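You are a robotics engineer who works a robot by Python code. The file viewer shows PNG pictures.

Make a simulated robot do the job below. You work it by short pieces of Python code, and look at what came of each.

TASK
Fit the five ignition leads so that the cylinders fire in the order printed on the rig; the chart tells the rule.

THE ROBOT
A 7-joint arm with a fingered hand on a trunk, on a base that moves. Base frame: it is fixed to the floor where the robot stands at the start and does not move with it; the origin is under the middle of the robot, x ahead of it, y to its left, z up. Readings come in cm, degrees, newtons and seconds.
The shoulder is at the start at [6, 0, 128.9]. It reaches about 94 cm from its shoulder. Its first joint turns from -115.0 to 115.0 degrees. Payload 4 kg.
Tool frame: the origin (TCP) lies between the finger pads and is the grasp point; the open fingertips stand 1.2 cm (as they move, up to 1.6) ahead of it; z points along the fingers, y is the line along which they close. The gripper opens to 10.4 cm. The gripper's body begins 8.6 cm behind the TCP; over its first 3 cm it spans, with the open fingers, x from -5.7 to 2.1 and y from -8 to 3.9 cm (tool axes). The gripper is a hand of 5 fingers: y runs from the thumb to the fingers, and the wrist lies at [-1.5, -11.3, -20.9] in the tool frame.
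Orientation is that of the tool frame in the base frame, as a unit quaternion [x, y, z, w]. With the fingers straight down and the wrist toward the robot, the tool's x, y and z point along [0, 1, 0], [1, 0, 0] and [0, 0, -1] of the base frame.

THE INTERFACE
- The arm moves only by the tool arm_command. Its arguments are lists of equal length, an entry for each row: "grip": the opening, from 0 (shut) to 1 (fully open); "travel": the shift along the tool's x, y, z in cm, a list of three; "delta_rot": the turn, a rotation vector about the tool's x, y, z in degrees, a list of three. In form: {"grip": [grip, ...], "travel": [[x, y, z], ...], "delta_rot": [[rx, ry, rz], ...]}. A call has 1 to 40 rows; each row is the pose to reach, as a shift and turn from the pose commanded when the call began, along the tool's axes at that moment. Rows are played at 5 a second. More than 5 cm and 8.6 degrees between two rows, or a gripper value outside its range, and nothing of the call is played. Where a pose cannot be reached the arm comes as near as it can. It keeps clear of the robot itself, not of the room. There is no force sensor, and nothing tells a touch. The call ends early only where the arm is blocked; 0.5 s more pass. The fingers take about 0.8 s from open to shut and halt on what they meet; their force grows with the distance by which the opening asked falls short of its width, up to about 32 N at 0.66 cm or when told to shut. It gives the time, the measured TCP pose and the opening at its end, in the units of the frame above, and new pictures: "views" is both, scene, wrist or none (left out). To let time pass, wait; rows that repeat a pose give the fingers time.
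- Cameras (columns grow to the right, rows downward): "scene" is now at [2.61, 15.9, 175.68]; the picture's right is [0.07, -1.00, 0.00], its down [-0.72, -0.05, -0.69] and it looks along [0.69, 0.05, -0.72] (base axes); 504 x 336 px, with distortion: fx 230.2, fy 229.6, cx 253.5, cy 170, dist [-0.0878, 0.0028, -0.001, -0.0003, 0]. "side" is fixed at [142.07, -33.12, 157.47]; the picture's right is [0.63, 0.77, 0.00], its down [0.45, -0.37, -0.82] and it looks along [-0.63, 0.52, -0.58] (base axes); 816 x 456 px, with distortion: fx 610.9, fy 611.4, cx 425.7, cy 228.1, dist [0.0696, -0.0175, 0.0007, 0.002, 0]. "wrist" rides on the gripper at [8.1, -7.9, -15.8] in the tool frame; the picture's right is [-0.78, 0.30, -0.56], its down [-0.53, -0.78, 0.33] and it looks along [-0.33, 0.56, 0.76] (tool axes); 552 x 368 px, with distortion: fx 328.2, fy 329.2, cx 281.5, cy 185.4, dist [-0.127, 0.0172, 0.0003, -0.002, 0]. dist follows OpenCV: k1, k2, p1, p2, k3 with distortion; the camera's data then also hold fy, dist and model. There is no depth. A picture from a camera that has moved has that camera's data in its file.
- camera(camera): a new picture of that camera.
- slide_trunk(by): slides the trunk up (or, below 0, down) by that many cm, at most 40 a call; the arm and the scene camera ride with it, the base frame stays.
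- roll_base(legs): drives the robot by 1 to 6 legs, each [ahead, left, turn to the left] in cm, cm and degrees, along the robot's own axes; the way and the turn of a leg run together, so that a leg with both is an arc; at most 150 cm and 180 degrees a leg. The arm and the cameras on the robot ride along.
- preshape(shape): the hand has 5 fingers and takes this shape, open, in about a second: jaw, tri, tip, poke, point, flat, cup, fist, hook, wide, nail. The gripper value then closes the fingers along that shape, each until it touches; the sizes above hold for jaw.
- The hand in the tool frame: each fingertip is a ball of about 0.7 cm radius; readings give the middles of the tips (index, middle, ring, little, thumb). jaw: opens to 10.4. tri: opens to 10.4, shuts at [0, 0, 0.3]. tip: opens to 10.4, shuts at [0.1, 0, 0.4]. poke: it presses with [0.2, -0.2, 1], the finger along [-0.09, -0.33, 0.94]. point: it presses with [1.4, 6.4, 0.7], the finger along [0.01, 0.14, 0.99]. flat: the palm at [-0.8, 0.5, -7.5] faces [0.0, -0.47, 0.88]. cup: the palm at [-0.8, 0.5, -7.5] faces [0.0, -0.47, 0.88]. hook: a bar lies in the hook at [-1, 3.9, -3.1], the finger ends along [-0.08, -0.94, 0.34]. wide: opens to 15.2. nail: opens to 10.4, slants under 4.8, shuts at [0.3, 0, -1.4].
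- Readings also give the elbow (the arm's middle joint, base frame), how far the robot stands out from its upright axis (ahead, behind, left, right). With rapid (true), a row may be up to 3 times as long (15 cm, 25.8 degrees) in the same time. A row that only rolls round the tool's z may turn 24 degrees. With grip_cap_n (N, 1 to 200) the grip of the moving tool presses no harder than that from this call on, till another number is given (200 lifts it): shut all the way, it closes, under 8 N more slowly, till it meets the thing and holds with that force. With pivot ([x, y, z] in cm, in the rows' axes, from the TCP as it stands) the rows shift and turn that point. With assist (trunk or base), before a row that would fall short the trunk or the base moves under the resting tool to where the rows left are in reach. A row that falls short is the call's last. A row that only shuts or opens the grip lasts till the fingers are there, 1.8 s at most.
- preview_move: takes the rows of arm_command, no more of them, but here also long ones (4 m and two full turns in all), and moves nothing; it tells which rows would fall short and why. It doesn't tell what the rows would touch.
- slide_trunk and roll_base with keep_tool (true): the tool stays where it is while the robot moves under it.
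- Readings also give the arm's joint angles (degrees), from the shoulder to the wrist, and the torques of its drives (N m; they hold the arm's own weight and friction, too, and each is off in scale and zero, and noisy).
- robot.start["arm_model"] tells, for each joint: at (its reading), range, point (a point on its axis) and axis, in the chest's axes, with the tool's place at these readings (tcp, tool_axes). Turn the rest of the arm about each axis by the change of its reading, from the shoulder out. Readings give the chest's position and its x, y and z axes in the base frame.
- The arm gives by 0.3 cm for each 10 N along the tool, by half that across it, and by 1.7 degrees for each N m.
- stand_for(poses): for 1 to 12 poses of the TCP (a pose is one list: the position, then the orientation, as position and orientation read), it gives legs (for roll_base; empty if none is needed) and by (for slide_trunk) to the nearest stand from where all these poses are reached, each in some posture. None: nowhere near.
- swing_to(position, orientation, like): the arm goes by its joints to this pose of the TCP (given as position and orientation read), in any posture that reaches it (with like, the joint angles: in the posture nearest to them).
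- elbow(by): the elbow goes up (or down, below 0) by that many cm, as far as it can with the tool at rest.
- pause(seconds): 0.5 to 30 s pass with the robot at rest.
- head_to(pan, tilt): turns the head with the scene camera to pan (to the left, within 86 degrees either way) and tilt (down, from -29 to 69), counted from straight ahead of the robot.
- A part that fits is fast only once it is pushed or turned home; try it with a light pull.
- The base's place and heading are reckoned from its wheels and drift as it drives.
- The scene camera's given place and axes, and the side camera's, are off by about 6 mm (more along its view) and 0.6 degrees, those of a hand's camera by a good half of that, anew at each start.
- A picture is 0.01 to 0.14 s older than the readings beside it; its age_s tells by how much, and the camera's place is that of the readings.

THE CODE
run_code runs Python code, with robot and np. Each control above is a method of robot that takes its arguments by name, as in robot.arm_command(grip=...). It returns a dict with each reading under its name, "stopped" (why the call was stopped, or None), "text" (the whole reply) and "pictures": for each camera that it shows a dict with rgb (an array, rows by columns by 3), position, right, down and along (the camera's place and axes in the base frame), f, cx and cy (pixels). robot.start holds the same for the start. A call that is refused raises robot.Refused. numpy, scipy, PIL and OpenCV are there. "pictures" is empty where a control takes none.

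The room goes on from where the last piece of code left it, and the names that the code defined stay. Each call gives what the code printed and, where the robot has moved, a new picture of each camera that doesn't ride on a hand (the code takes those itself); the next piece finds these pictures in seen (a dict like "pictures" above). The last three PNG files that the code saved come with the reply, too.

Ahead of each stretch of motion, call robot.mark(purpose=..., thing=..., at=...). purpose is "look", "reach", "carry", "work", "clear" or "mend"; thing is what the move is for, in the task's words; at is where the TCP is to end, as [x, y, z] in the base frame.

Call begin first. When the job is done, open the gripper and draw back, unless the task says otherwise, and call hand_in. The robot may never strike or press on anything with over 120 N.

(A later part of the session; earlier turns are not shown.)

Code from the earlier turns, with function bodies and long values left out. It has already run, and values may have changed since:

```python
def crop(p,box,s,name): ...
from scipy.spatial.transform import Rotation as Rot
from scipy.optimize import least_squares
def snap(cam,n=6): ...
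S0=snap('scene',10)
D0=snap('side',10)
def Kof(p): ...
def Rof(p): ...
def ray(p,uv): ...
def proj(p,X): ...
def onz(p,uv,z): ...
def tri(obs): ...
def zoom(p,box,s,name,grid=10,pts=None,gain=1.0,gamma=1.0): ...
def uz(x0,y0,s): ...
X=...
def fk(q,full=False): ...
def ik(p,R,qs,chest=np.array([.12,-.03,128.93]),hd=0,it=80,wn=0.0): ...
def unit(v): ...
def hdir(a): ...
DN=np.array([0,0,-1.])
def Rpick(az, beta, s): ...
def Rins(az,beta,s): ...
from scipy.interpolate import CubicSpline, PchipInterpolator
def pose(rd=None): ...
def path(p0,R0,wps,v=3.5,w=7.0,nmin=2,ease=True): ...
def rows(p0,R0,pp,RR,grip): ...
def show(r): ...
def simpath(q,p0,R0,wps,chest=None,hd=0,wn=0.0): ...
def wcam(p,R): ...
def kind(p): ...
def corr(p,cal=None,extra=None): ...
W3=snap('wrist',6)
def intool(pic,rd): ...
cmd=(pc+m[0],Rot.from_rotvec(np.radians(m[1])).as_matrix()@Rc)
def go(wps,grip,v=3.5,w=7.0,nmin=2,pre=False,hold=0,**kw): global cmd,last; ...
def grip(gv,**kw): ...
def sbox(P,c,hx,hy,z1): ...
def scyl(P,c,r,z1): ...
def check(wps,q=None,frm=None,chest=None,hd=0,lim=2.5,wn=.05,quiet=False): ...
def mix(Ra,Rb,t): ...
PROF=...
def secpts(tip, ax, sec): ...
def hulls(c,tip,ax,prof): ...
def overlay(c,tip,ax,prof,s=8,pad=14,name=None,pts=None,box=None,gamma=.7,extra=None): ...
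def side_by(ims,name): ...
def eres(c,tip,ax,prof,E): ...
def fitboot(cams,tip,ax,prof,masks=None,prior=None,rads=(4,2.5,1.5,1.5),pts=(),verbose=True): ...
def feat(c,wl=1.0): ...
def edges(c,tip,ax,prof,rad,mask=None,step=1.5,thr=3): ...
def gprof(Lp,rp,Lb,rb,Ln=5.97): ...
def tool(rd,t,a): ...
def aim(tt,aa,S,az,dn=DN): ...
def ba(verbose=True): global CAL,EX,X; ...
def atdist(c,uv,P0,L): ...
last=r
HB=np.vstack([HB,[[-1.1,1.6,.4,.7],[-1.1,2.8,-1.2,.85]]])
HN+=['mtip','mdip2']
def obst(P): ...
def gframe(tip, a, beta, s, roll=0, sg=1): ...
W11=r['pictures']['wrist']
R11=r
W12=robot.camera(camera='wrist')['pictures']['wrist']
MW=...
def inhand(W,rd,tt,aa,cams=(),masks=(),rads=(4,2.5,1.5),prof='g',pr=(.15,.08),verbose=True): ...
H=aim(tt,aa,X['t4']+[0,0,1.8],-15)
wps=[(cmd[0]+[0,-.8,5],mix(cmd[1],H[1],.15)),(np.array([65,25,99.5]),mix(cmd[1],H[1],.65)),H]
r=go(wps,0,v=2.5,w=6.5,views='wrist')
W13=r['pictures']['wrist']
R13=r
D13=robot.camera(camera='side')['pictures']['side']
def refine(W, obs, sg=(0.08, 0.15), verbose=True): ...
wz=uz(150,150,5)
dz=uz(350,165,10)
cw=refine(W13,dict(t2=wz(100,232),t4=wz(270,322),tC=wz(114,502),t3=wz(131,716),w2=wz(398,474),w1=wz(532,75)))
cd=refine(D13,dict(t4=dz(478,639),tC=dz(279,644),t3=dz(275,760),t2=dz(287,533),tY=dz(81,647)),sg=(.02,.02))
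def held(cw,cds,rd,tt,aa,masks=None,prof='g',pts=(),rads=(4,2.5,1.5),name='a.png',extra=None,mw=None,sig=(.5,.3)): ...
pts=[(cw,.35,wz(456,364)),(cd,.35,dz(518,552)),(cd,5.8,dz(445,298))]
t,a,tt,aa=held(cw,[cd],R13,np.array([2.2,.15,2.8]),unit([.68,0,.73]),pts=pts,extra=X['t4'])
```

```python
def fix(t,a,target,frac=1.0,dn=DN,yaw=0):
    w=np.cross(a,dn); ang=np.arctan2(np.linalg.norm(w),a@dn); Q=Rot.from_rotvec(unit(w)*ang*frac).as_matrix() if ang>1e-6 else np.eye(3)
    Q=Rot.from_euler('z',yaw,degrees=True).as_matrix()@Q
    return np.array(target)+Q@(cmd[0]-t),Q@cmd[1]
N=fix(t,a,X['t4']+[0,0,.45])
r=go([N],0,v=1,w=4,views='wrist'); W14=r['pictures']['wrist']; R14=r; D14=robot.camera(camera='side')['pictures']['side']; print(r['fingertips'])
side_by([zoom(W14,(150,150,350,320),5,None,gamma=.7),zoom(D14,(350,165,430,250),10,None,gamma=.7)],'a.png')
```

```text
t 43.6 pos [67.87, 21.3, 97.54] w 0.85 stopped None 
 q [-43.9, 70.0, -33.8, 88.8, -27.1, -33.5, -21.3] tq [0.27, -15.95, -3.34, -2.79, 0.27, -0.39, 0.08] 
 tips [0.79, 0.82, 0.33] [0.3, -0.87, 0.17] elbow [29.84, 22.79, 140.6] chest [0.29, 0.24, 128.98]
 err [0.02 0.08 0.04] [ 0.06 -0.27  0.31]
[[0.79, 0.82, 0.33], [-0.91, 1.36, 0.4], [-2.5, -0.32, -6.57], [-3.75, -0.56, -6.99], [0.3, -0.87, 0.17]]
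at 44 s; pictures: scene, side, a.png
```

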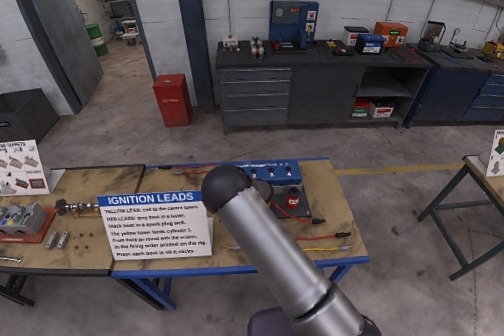

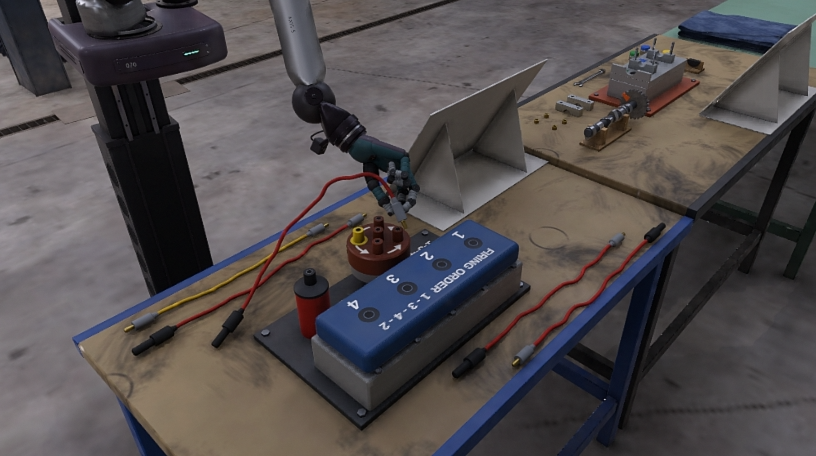

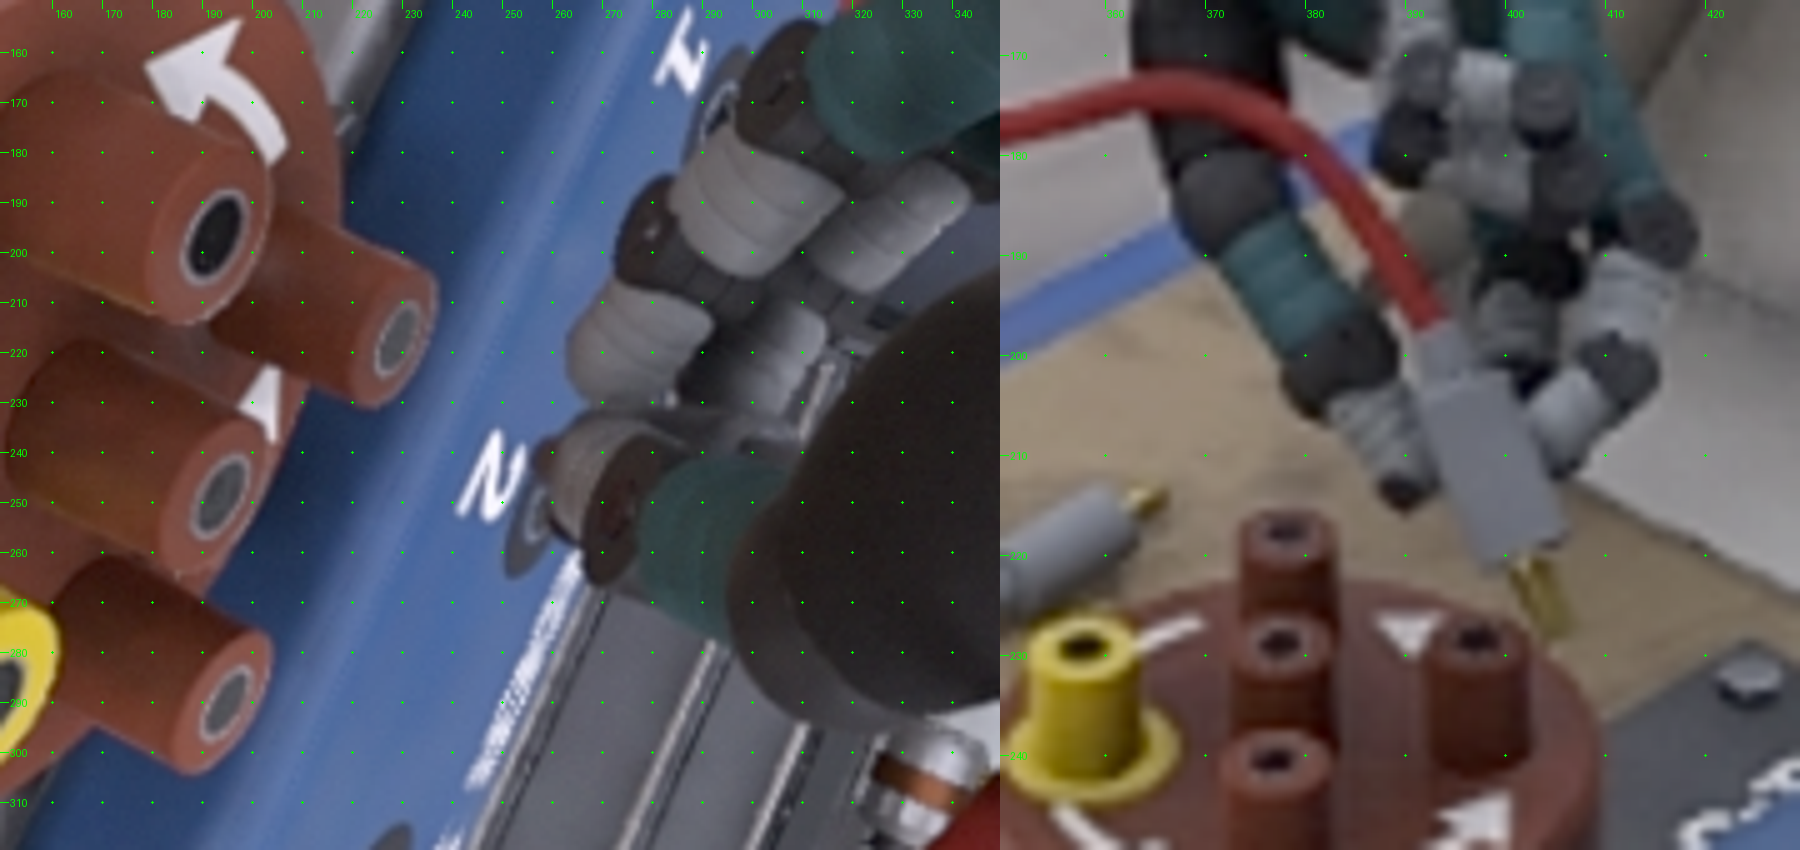

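```python
r=grip(0,grip_cap_n=4,views='wrist'); W15=r['pictures']['wrist']; R15=r; D15=robot.camera(camera='side')['pictures']['side']; print(r['fingertips'])
side_by([zoom(W15,(150,150,350,320),5,None,gamma=.7),zoom(D15,(350,165,450,265),8.5,None,gamma=.7)],'a.png')
```

```text
t 47.4 pos [67.86, 21.32, 97.55] w 0.7 stopped None 
 q [-43.9, 70.0, -33.7, 88.8, -27.1, -33.5, -21.3] tq [0.88, -15.52, -3.47, -2.73, 0.32, -0.48, 0.05] 
 tips [0.82, 0.9, 0.43] [0.21, -0.93, 0.28] elbow [29.84, 22.79, 140.6] chest [0.28, 0.24, 128.98]
 err [0.01 0.1  0.05] [ 0.06 -0.27  0.31]
[[0.82, 0.9, 0.43], [-0.93, 1.34, 0.37], [-2.47, -0.57, -6.19], [-3.6, -0.73, -6.85], [0.21, -0.93, 0.28]]
at 48 s; pictures: scene, side, a.png
```

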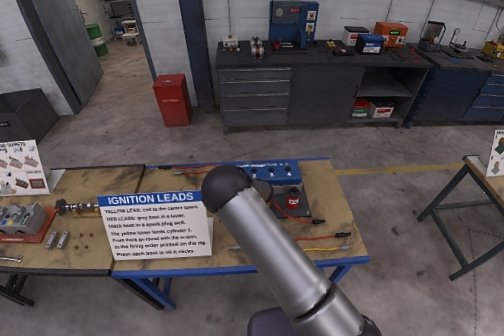

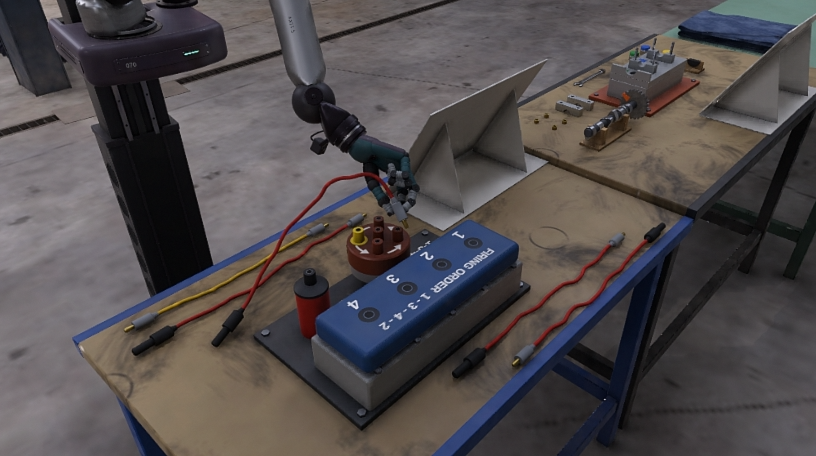

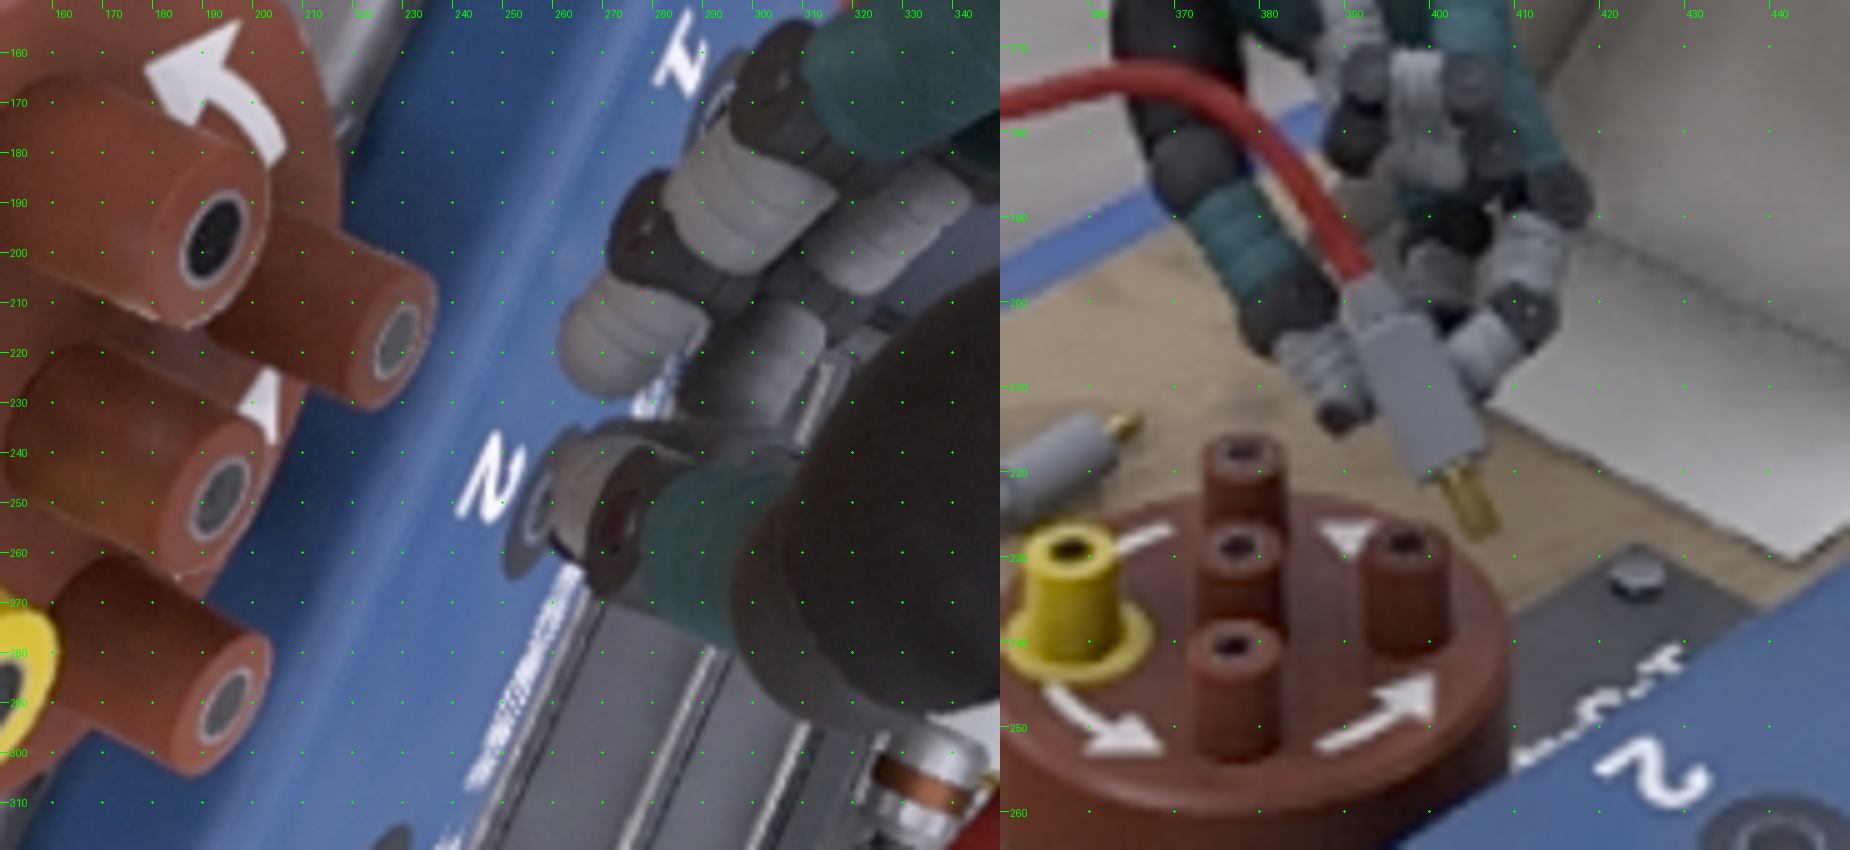

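```python
cw=refine(W15,dict(t2=wz(215,236),t4=wz(397,339),tC=wz(220,499),t3=wz(227,706)))
dz2=uz(350,165,8.5)
cd=refine(D15,dict(t4=dz2(405,543),tC=dz2(236,547),t3=dz2(233,646),t2=dz2(243,453),tY=dz2(68,550)),sg=(.02,.02))
tipuv=dz2(478,523); nk_uv=dz2(357,280)
p,R=pose(R15); f=np.array(R15['fingertips']); print([(p+R@f[k]).round(2) for k in (0,1,4)])
for pitch in (55,65,75):
    a0=unit([np.cos(np.radians(pitch)),0,np.sin(np.radians(pitch))])
    t,a,tt,aa=held(cw,[cd],R15,np.array([-.6,.1,.8])+3.9*a0,a0,pts=[(cd,.35,tipuv),(cd,5.8,nk_uv)],extra=X['t4'],rads=(2,1.5,1.5),mw=[[(250,238),(275,236),(300,240),(360,200),(360,320),(250,290)],[(255,212),(272,192),(330,190),(314,232),(290,232),(262,230)]],sig=(1,.5))
    print(t-X['t4'],[np.linalg.norm(np.cross(f[k]-tt,aa)).round(2) for k in (0,1,4)],[((tt-f[k])@aa).round(2) for k in (0,1,4)])
```

```text
wrist before [[1.1, 0.6], [1.0, 0.1], [1.1, -0.4], [0.7, -0.5]] e [ 0.02  0.04  0.09 -0.06 -0.06 -0.06]
side before [[0.1, 0.0], [0.4, -0.0], [0.2, -0.0], [0.0, 0.1], [0.4, 0.1]] e [ 0.01  0.    0.    0.   -0.01  0.  ]
[array([67.85, 22.07, 96.5 ]), array([69.03, 22.49, 97.79]), array([67.72, 20.35, 97.38])]
tip [70.52 21.81 94.5 ] ax [ 0.602  0.054 -0.797] sd [0.06 0.04 0.03] [5.1 2.4] [(5, 0.16), (54, 0.12)]
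 in tool: tip [0.62 1.61 3.69] pitch 76.5 yaw 19.3 s 3.69 off [-0.28  0.3  -0.04] tilt 37.2
[1.90697566 0.643487   1.01390654] [np.float64(1.02), np.float64(1.18), np.float64(1.33)] [np.float64(3.18), np.float64(3.48), np.float64(4.06)]
tip [71.18 21.34 95.05] ax [ 0.669 -0.001 -0.743] sd [0.37 0.29 0.34] [6.8 3.3] [(2, 1.28), (64, 0.16)]
 in tool: tip [-0.23  1.21  3.97] pitch 81.8 yaw 16.5 s 3.72 off [-0.81  0.07  0.1 ] tilt 42.0
[2.56807078 0.1746287  1.56105727] [np.float64(1.67), np.float64(1.17), np.float64(1.42)] [np.float64(3.3), np.float64(3.47), np.float64(4.05)]
tip [71.5  21.1  95.31] ax [ 0.668 -0.002 -0.744] sd [0.04 0.03 0.03] [0.5 0.6] [(16, 0.13), (64, 0.15)]
 in tool: tip [-0.64  1.01  4.1 ] pitch 81.8 yaw 16.4 s 3.73 off [-1.23 -0.14  0.22] tilt 41.9
[ 2.88763559 -0.06437096  1.82520642] [np.float64(2.15), np.float64(1.39), np.float64(1.62)] [np.float64(3.32), np.float64(3.49), np.float64(4.06)]
at 48 s; pictures: a.png
```

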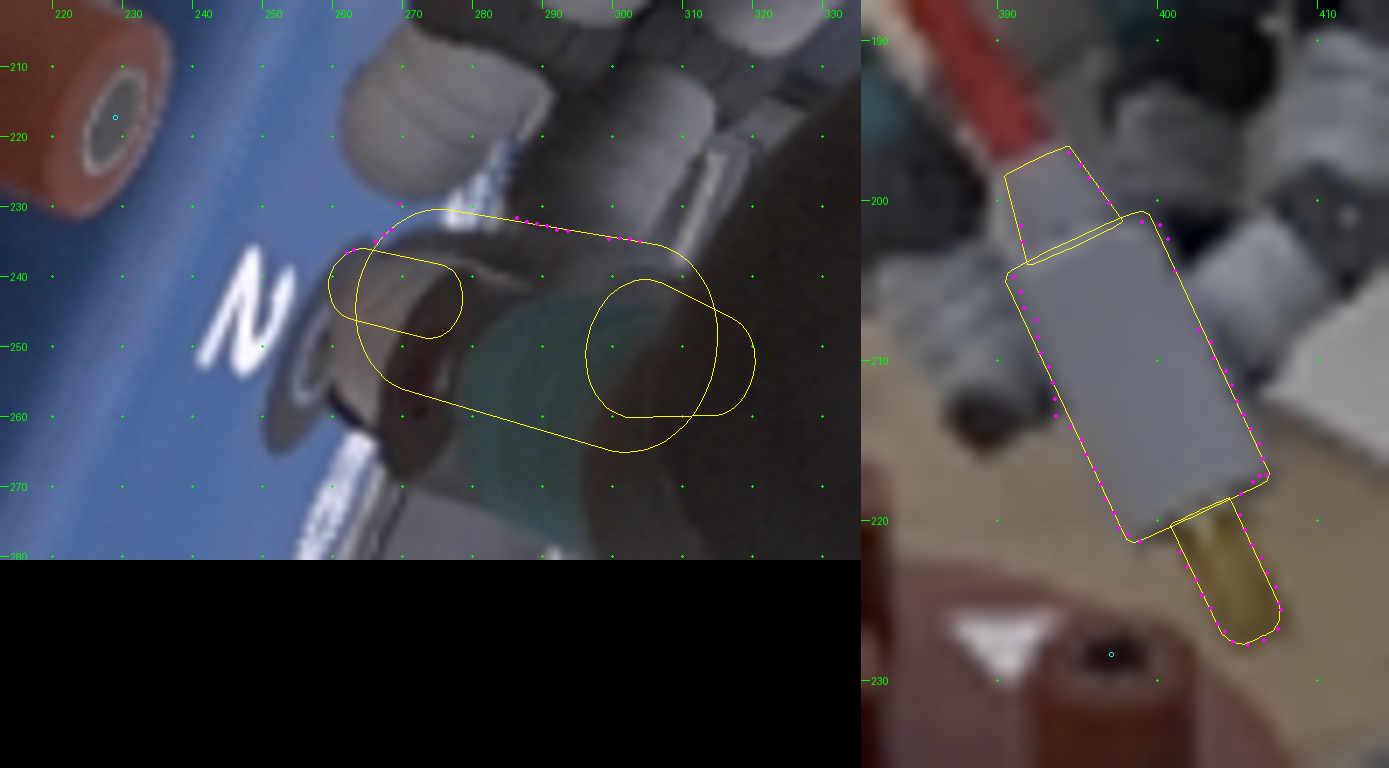

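```python
W16=snap('wrist',4); D16=snap('side',4)
side_by([zoom(W14,(245,205,325,275),8,None,gamma=.55),zoom(W15,(245,205,325,275),8,None,gamma=.55),zoom(W16,(245,205,325,275),8,None,gamma=.55)],'a.png')
side_by([zoom(D,(375,185,420,235),13,None,gamma=.7) for D in (D14,D15,D16)],'b.png')
```

```text
at 51 s; pictures: a.png, b.png
```

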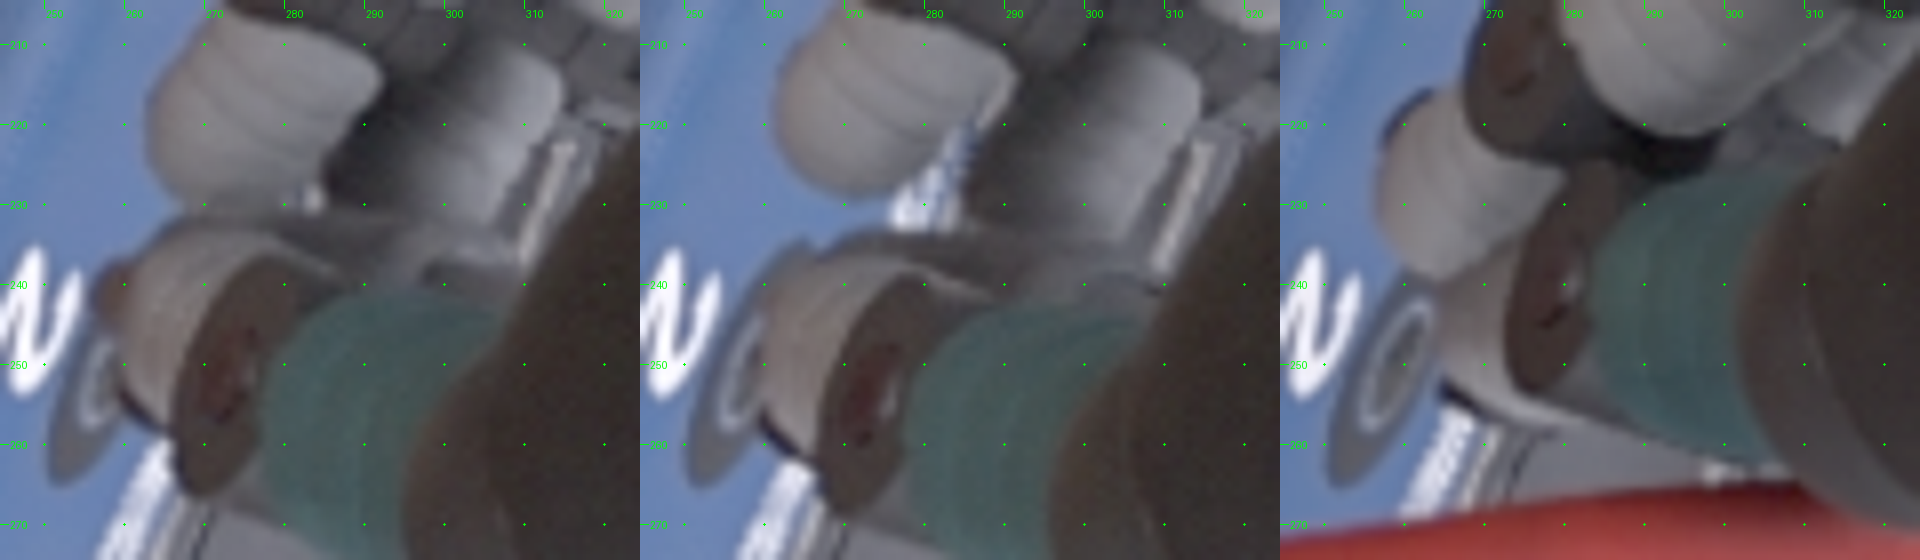

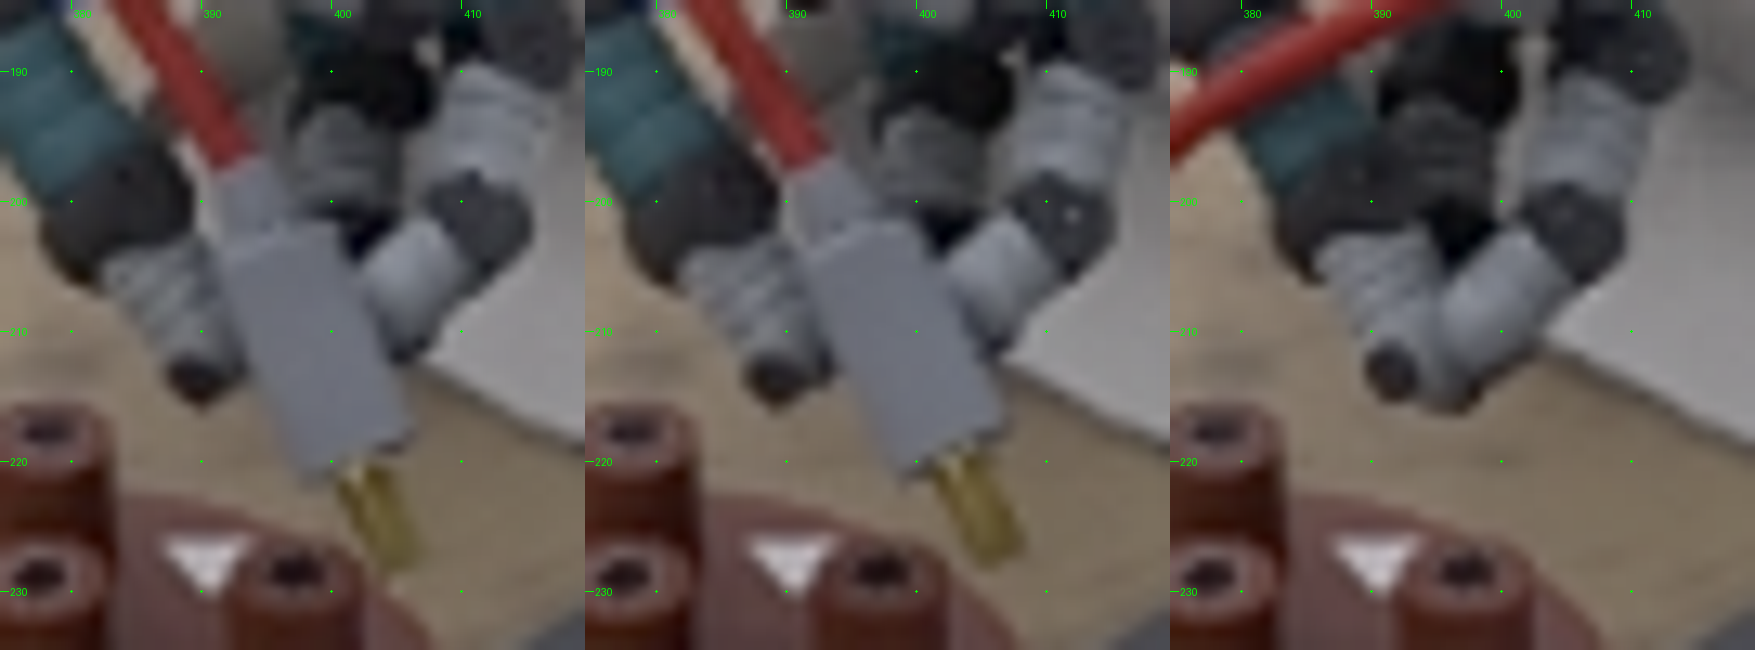

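```python
W17=snap('wrist',2); D17=snap('side',2); S17=snap('scene',2)
zoom(W17,(0,0,552,368),2.4,'a.png',grid=20,gamma=.7)
zoom(D17,(150,120,490,400),4,'b.png',grid=10,gamma=.7)
zoom(S17,(190,150,360,270),7,'c.png',grid=10,gamma=.7)
```

```text
at 54 s; pictures: a.png, b.png, c.png
```

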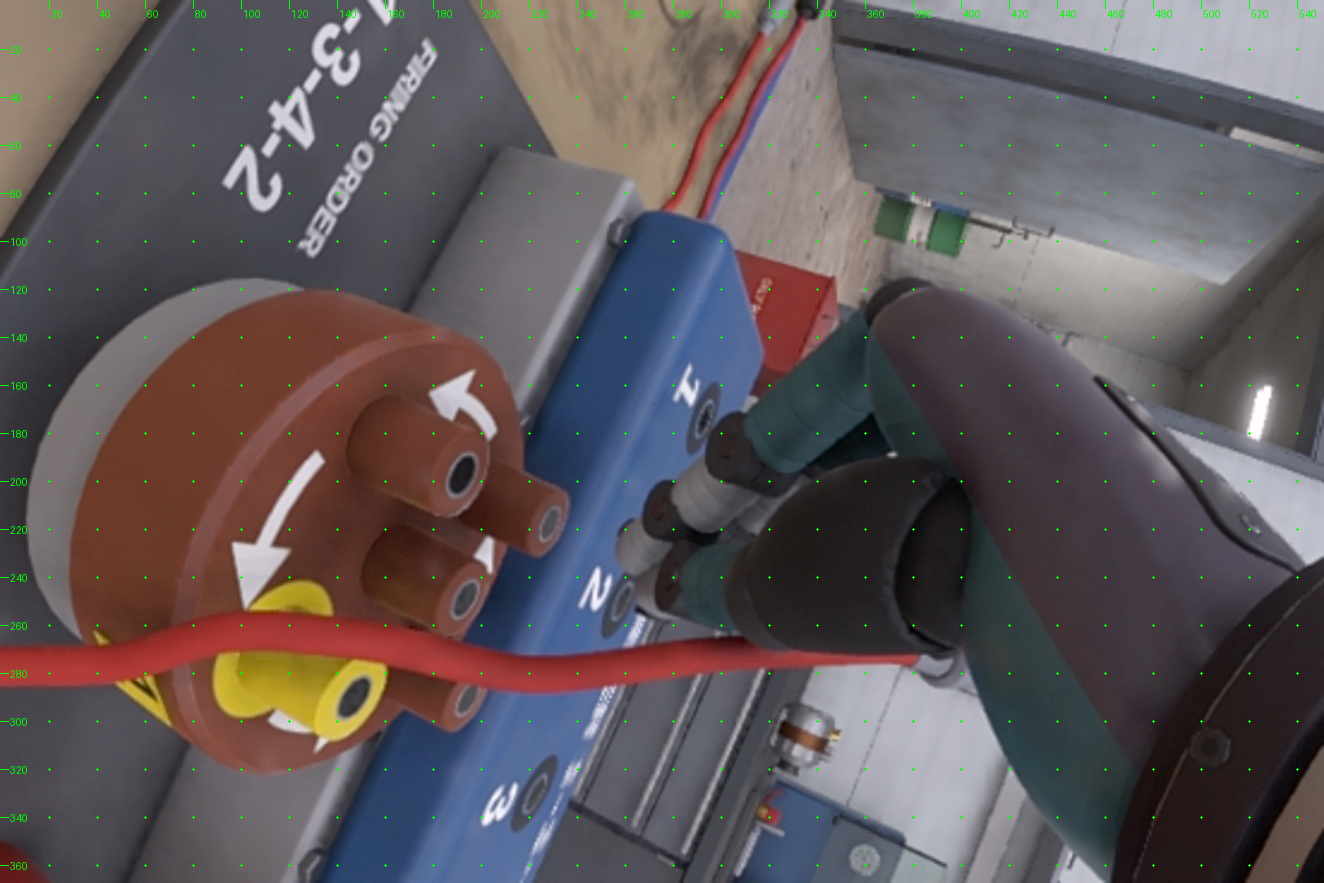

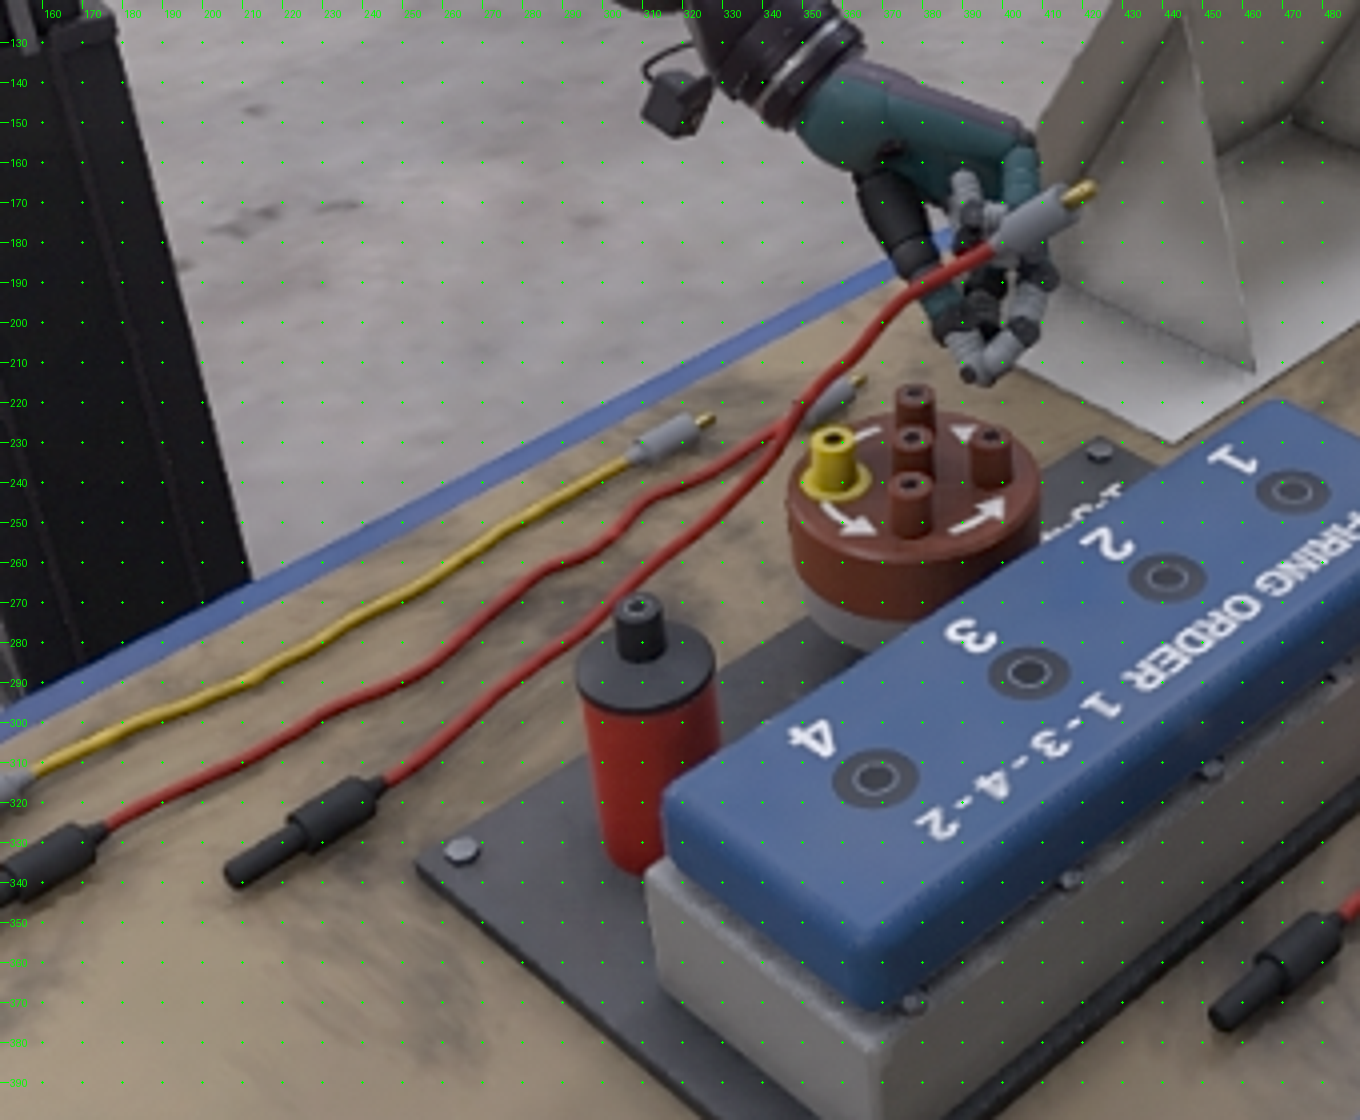

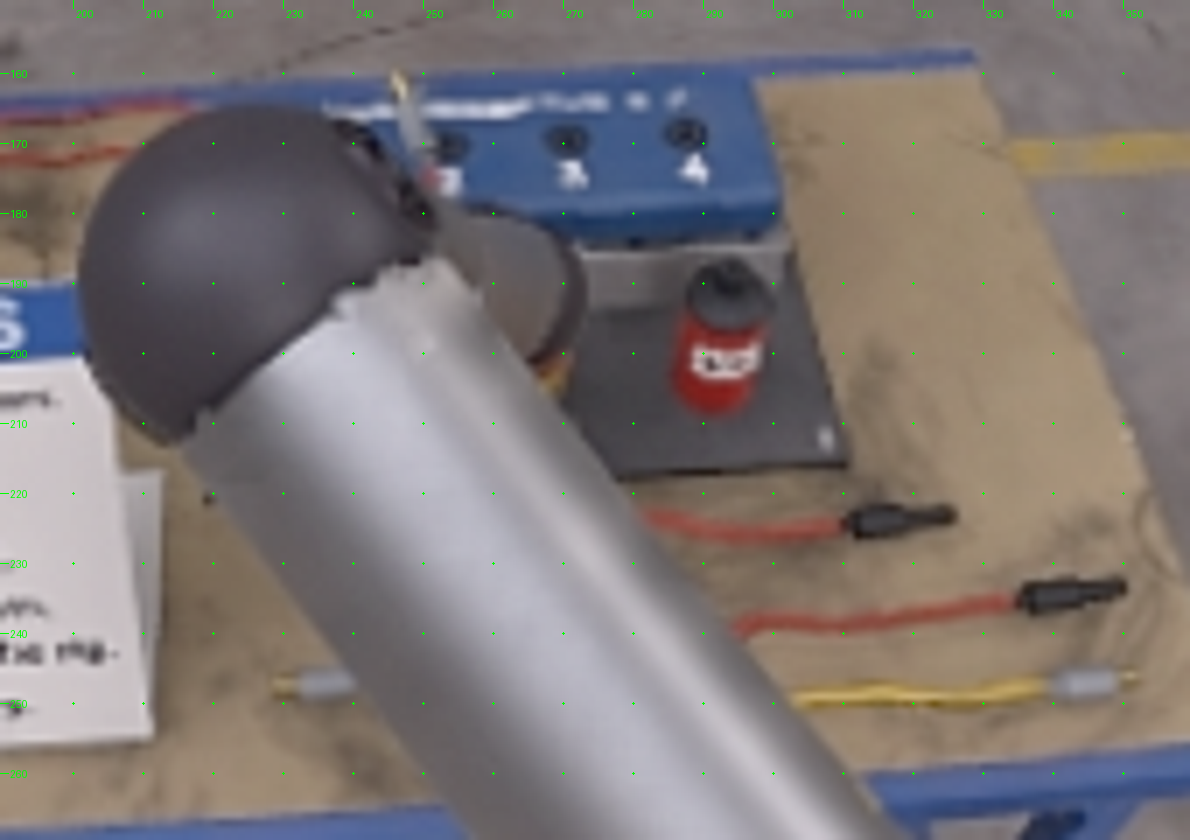

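```python
def polyres(P,n=200):
    P=np.array(P,float); L=np.r_[0,np.cumsum(np.linalg.norm(np.diff(P,axis=0),axis=1))]; return PchipInterpolator(L,P)(np.linspace(0,L[-1],n))
def match(c1,P1,c2,P2):
    Q=polyres(P2,400); d2=ray(c2,Q); out=[]
    for uv in P1:
        d=ray(c1,np.array(uv,float)); n=unit(np.cross(d,c2['position']-c1['position'])); e=d2@n; j=np.abs(e).argmin()
        out.append(tri([(c1,np.array(uv,float)),(c2,Q[j])])[0]); print(uv,out[-1].round(1),round(abs(e[j])*600,1))
    return np.array(out)
zb=uz(150,120,4)
Ps=[zb(*a) for a in [(380,785),(500,690),(575,638),(650,560),(720,500),(780,440),(815,385),(855,345),(900,298),(950,270),(995,246)]]
match(corr(W17),[(0,277),(50,275),(100,263),(150,266),(230,280),(310,272),(380,274)],corr(D17),Ps)
zc=uz(190,150,7)
print(tri([(corr(D17),zb(1095,187)),(corr(S17),zc(398,72))]),tri([(corr(D17),zb(995,246)),(corr(S17),zc(430,175))]))
print(tri([(corr(D17),zb(232,878)),(corr(S17),zc(957,515))]),tri([(corr(D17),zb(382,785)),(corr(S17),zc(842,524))]))
p,R=pose(); print({n:(p+R@b[:3]).round(1).tolist() for n,b in zip(HN,HB)})
```

```text
(0, 277) [59.6 13.3 89.7] 0.1
(50, 275) [60.4 14.4 91.3] 0.1
(100, 263) [60.7 15.9 93. ] 0.1
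(150, 266) [61.4 16.7 94.7] 0.1
(230, 280) [63.3 17.7 97.4] 0.2
(310, 272) [ 65.   19.7 100.2] 0.2
(380, 274) [ 68.7  21.6 103.4] 0.2
(array([ 72.72106087,  23.95475347, 107.23477072]), [array([-0.1,  0.1]), array([-0., -0.])]) (array([ 68.27511598,  21.80733717, 103.07846366]), [array([-0.6,  0.3]), array([-0.2, -0.2])])
(array([ 59.86435545, -13.81052432,  81.01822765]), [array([-0.6,  0.1]), array([-0.2, -0.1])]) (array([58.70897491, -6.16756227, 81.04788854]), [array([ 0.4, -0.1]), array([0.1, 0. ])])
{'itip': [68.0, 22.8, 96.4], 'ttip': [67.7, 19.7, 97.6], 'idip': [67.0, 24.2, 97.1], 'ipip': [65.4, 25.6, 98.4], 'imcp': [62.0, 26.3, 101.2], 'tip1': [66.2, 19.3, 98.9], 'tmid': [63.9, 19.7, 100.9], 'tbase': [61.5, 20.3, 102.6], 'mpip': [67.0, 25.9, 99.9], 'rpip': [67.7, 25.6, 101.9], 'lpip': [67.8, 25.9, 104.1], 'mdip': [67.7, 25.0, 99.2], 'rdip': [67.1, 22.9, 101.9], 'ldip': [67.2, 23.2, 103.5], 'lmcp': [64.7, 25.8, 106.3], 'mmcp': [63.6, 26.0, 103.8], 'palm': [60.8, 22.4, 105.6], 'heel': [57.8, 20.4, 108.0], 'flange': [54.9, 18.4, 110.4], 'wrist': [51.0, 16.5, 113.7], 'cam': [48.4, 18.1, 102.7], 'boom': [50.8, 18.5, 105.4], 'mtip': [69.2, 22.7, 97.9], 'mdip2': [68.3, 24.3, 98.6]}
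at 54 s; pictures: none, as the robot has not moved
```

```python
robot.mark(purpose='mend',thing='first red lead: lay it back on the table for a new grip',at=[53,28,90])
R0_=cmd[1]; RP=Rpick(100,5,1)
wps=[(np.array([61,24,95.5]),R0_),(np.array([55,27,90.5]),mix(R0_,RP,.25)),(np.array([53,27.5,88]),mix(R0_,RP,.65)),(np.array([53,27,89]),RP)]
check(wps,lim=4)
```

```text
17 rows q [-32.  66.  -1.  97.  22. -21.  -0.] err 0.0 margin 53 elbow [ 33.  17. 143.] {'cap': (3.7, 'itip', 1), 't2': (2.2, 'ttip', 2), 't4': (2.4, 'itip', 0), 'tC': (3.2, 'ttip', 0)}
at 54 s; pictures: none, as the robot has not moved
```

```python
go(wps,[0,0,0,.15,.4,.4],v=2.5,w=6,grip_cap_n=200)
W18=snap('wrist',3); D18=snap('side',3); R18=last
zoom(W18,(0,0,552,368),2.4,'a.png',grid=20,gamma=.7)
zoom(D18,(150,120,490,400),4,'b.png',grid=10,gamma=.7)
```

```text
t 60.3 pos [52.98, 27.06, 88.95] w 4.05 stopped None 
 q [-35.0, 65.9, -5.3, 97.4, 16.9, -19.9, 8.0] tq [0.84, -15.1, -0.44, -1.93, -0.07, -0.56, 0.04] 
 tips [0.9, 2.85, 0.41] [-0.03, -2.75, 0.27] elbow [32.16, 18.08, 142.91] chest [0.26, 0.24, 128.98]
 err [-0.02  0.06 -0.05] [-0.12  0.03  0.32]
at 60 s; pictures: scene, side, a.png, b.png
```

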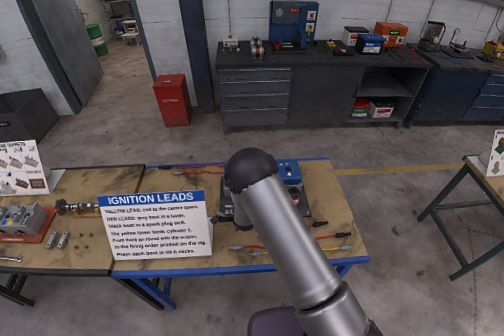

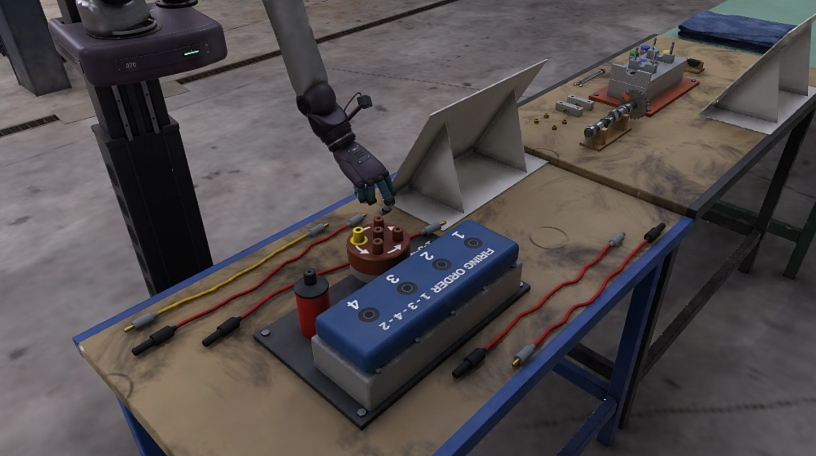

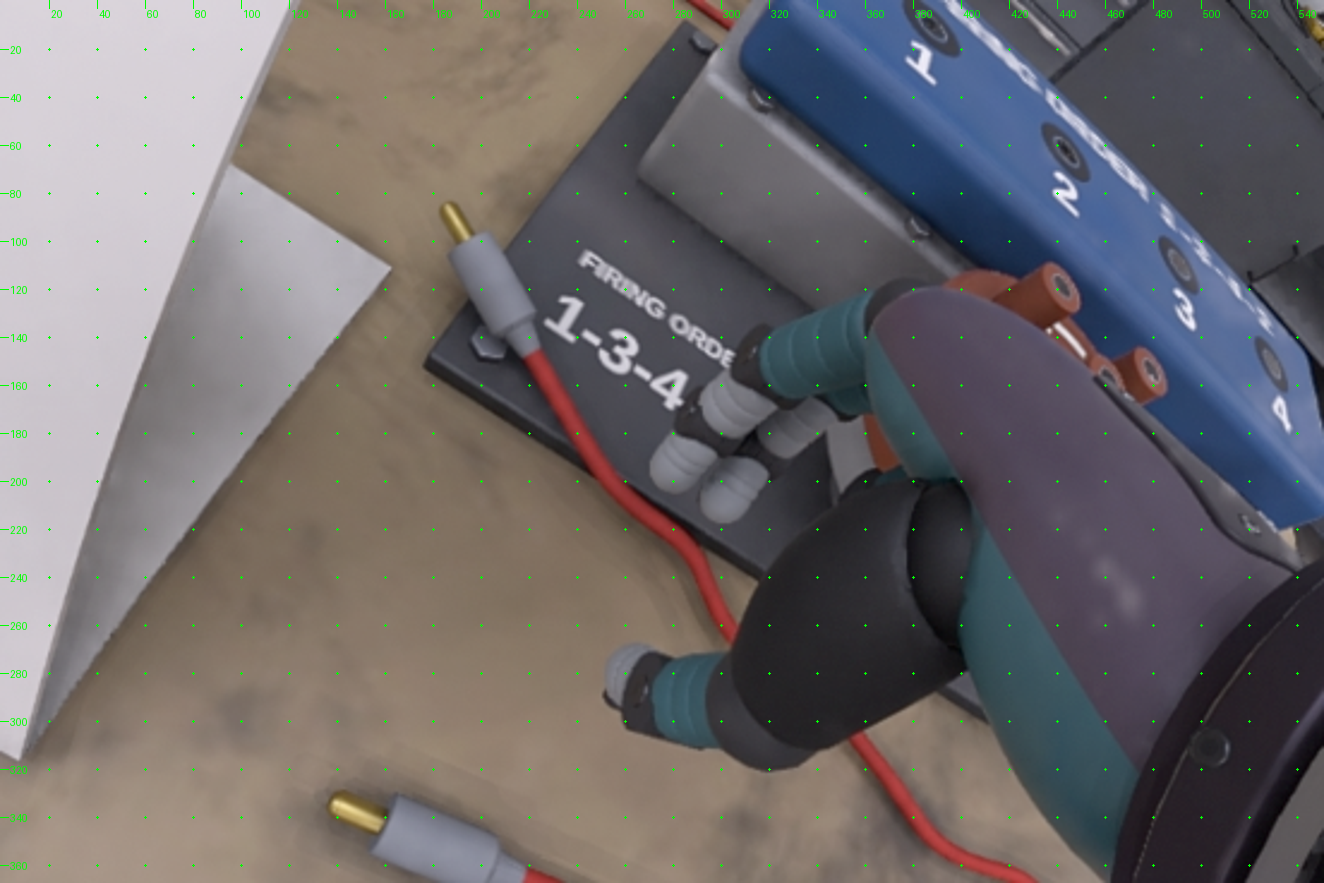

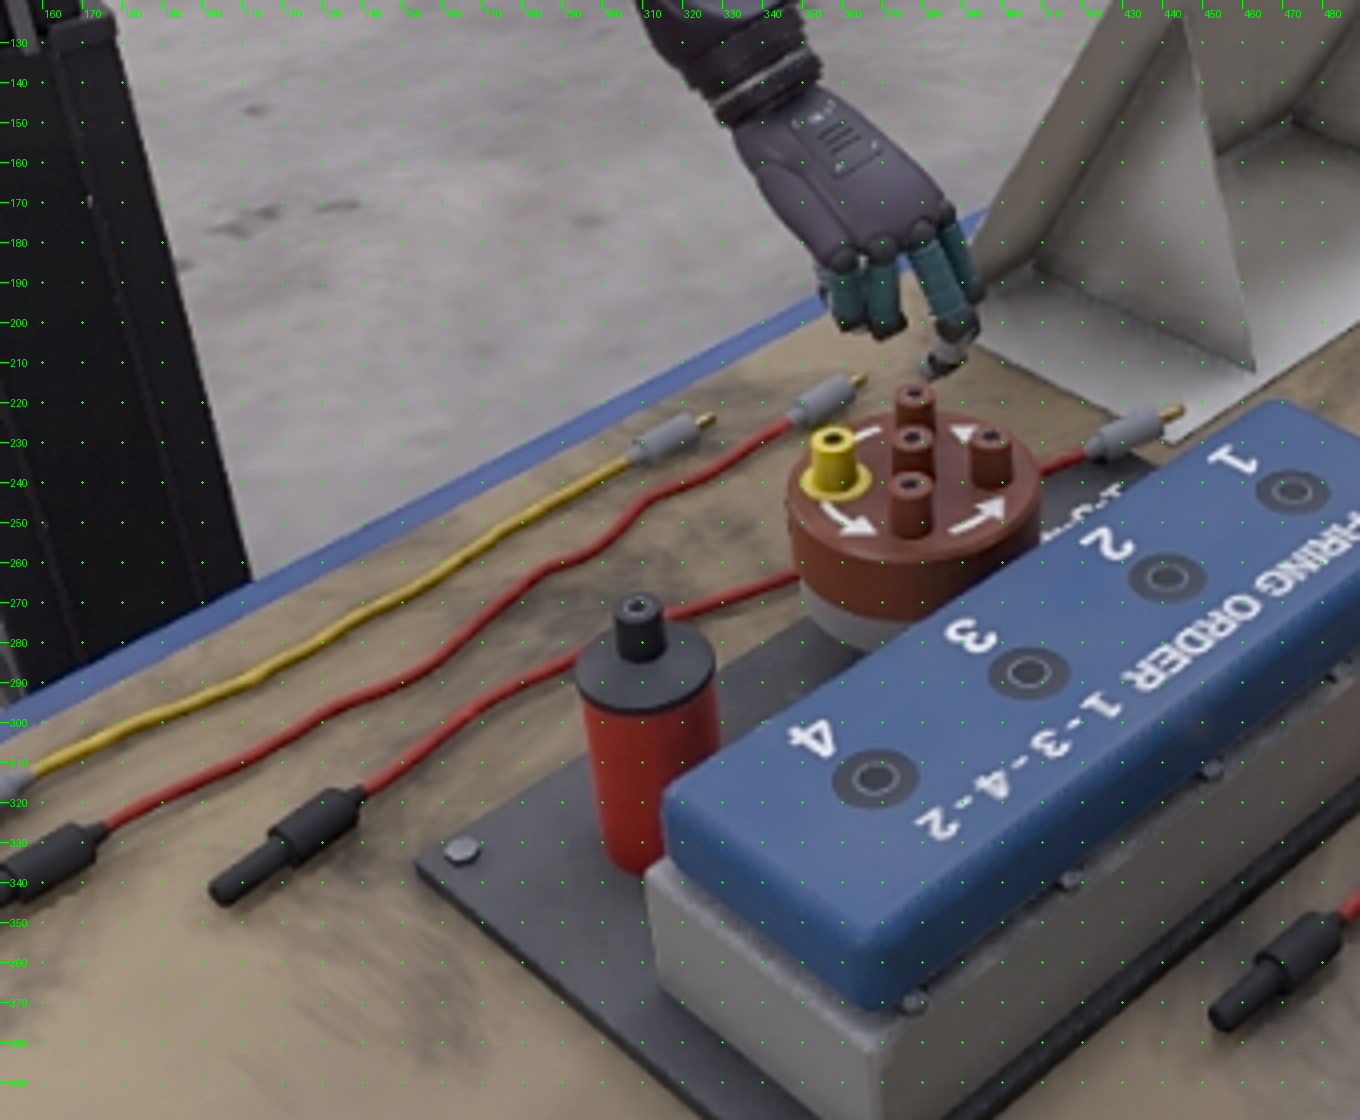

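```python
za=uz(0,0,2.4); cw=corr(W18); cd=corr(D18)
t0=tri([(cw,za(447,203)),(cd,zb(1184,409))]); n0=tri([(cw,za(535,355)),(cd,zb(1086,457))]); print(t0,n0)
t,a,E=fitboot([cw,cd],t0[0],t0[0]-n0[0],PROF['g'],rads=(2,1.5)); tA,aA=t,a
side_by([overlay(c,t,a,PROF['g'],s=s,pad=pd,pts=e) for c,s,pd,e in zip([cw,cd],(8,14),(15,10),E)],'a.png')
c0=corr(D0); s0=corr(S0); w3c=corr(W3); z26=uz(0,0,2.6)
print('botR',tri([(c0,np.array([382.5,197.5])),(w3c,z26(238,866)),(cw,za(20,762))]))
print('baseR',tri([(c0,np.array([443,230.5])),(w3c,z26(586,367)),(cw,za(391,267))]))
print('topR',tri([(c0,np.array([430,114.5])),(s0,np.array([203,189]))]))
print('gusset foot',tri([(c0,np.array([463,212])),(w3c,z26(387,322))]))
zoom(D0,(370,40,570,240),5,'b.png',gamma=.7)
```

```text
(array([61.84903693, 38.98865373, 83.64235672]), [array([0.1, 0.3]), array([ 0.1, -0.1])]) (array([60.36140514, 33.32940187, 82.18050217]), [array([-0.2, -0.6]), array([-0.2,  0.1])])
tip [61.77 38.97 83.66] ax [0.266 0.938 0.221] sd [0.03 0.02 0.04] [0.5 0.5] [(103, 0.19), (51, 0.13)]
botR (array([41.56966786, 36.66130826, 80.75448638]), [array([-0.9,  0.3]), array([-0.3, -1.3]), array([-1.2, -1.8])])
baseR (array([60.41815713, 39.54936626, 80.29360426]), [array([-0.1,  0. ]), array([ 0.7, -0.9]), array([-1. ,  0.7])])
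topR (array([ 56.41144756,  38.99485854, 106.49954286]), [array([-0.1,  0.1]), array([-0., -0.])])
gusset foot (array([58.05997902, 47.5536892 , 80.4920499 ]), [array([-0.2,  0.4]), array([-0.7, -0.8])])
at 60 s; pictures: a.png, b.png
```

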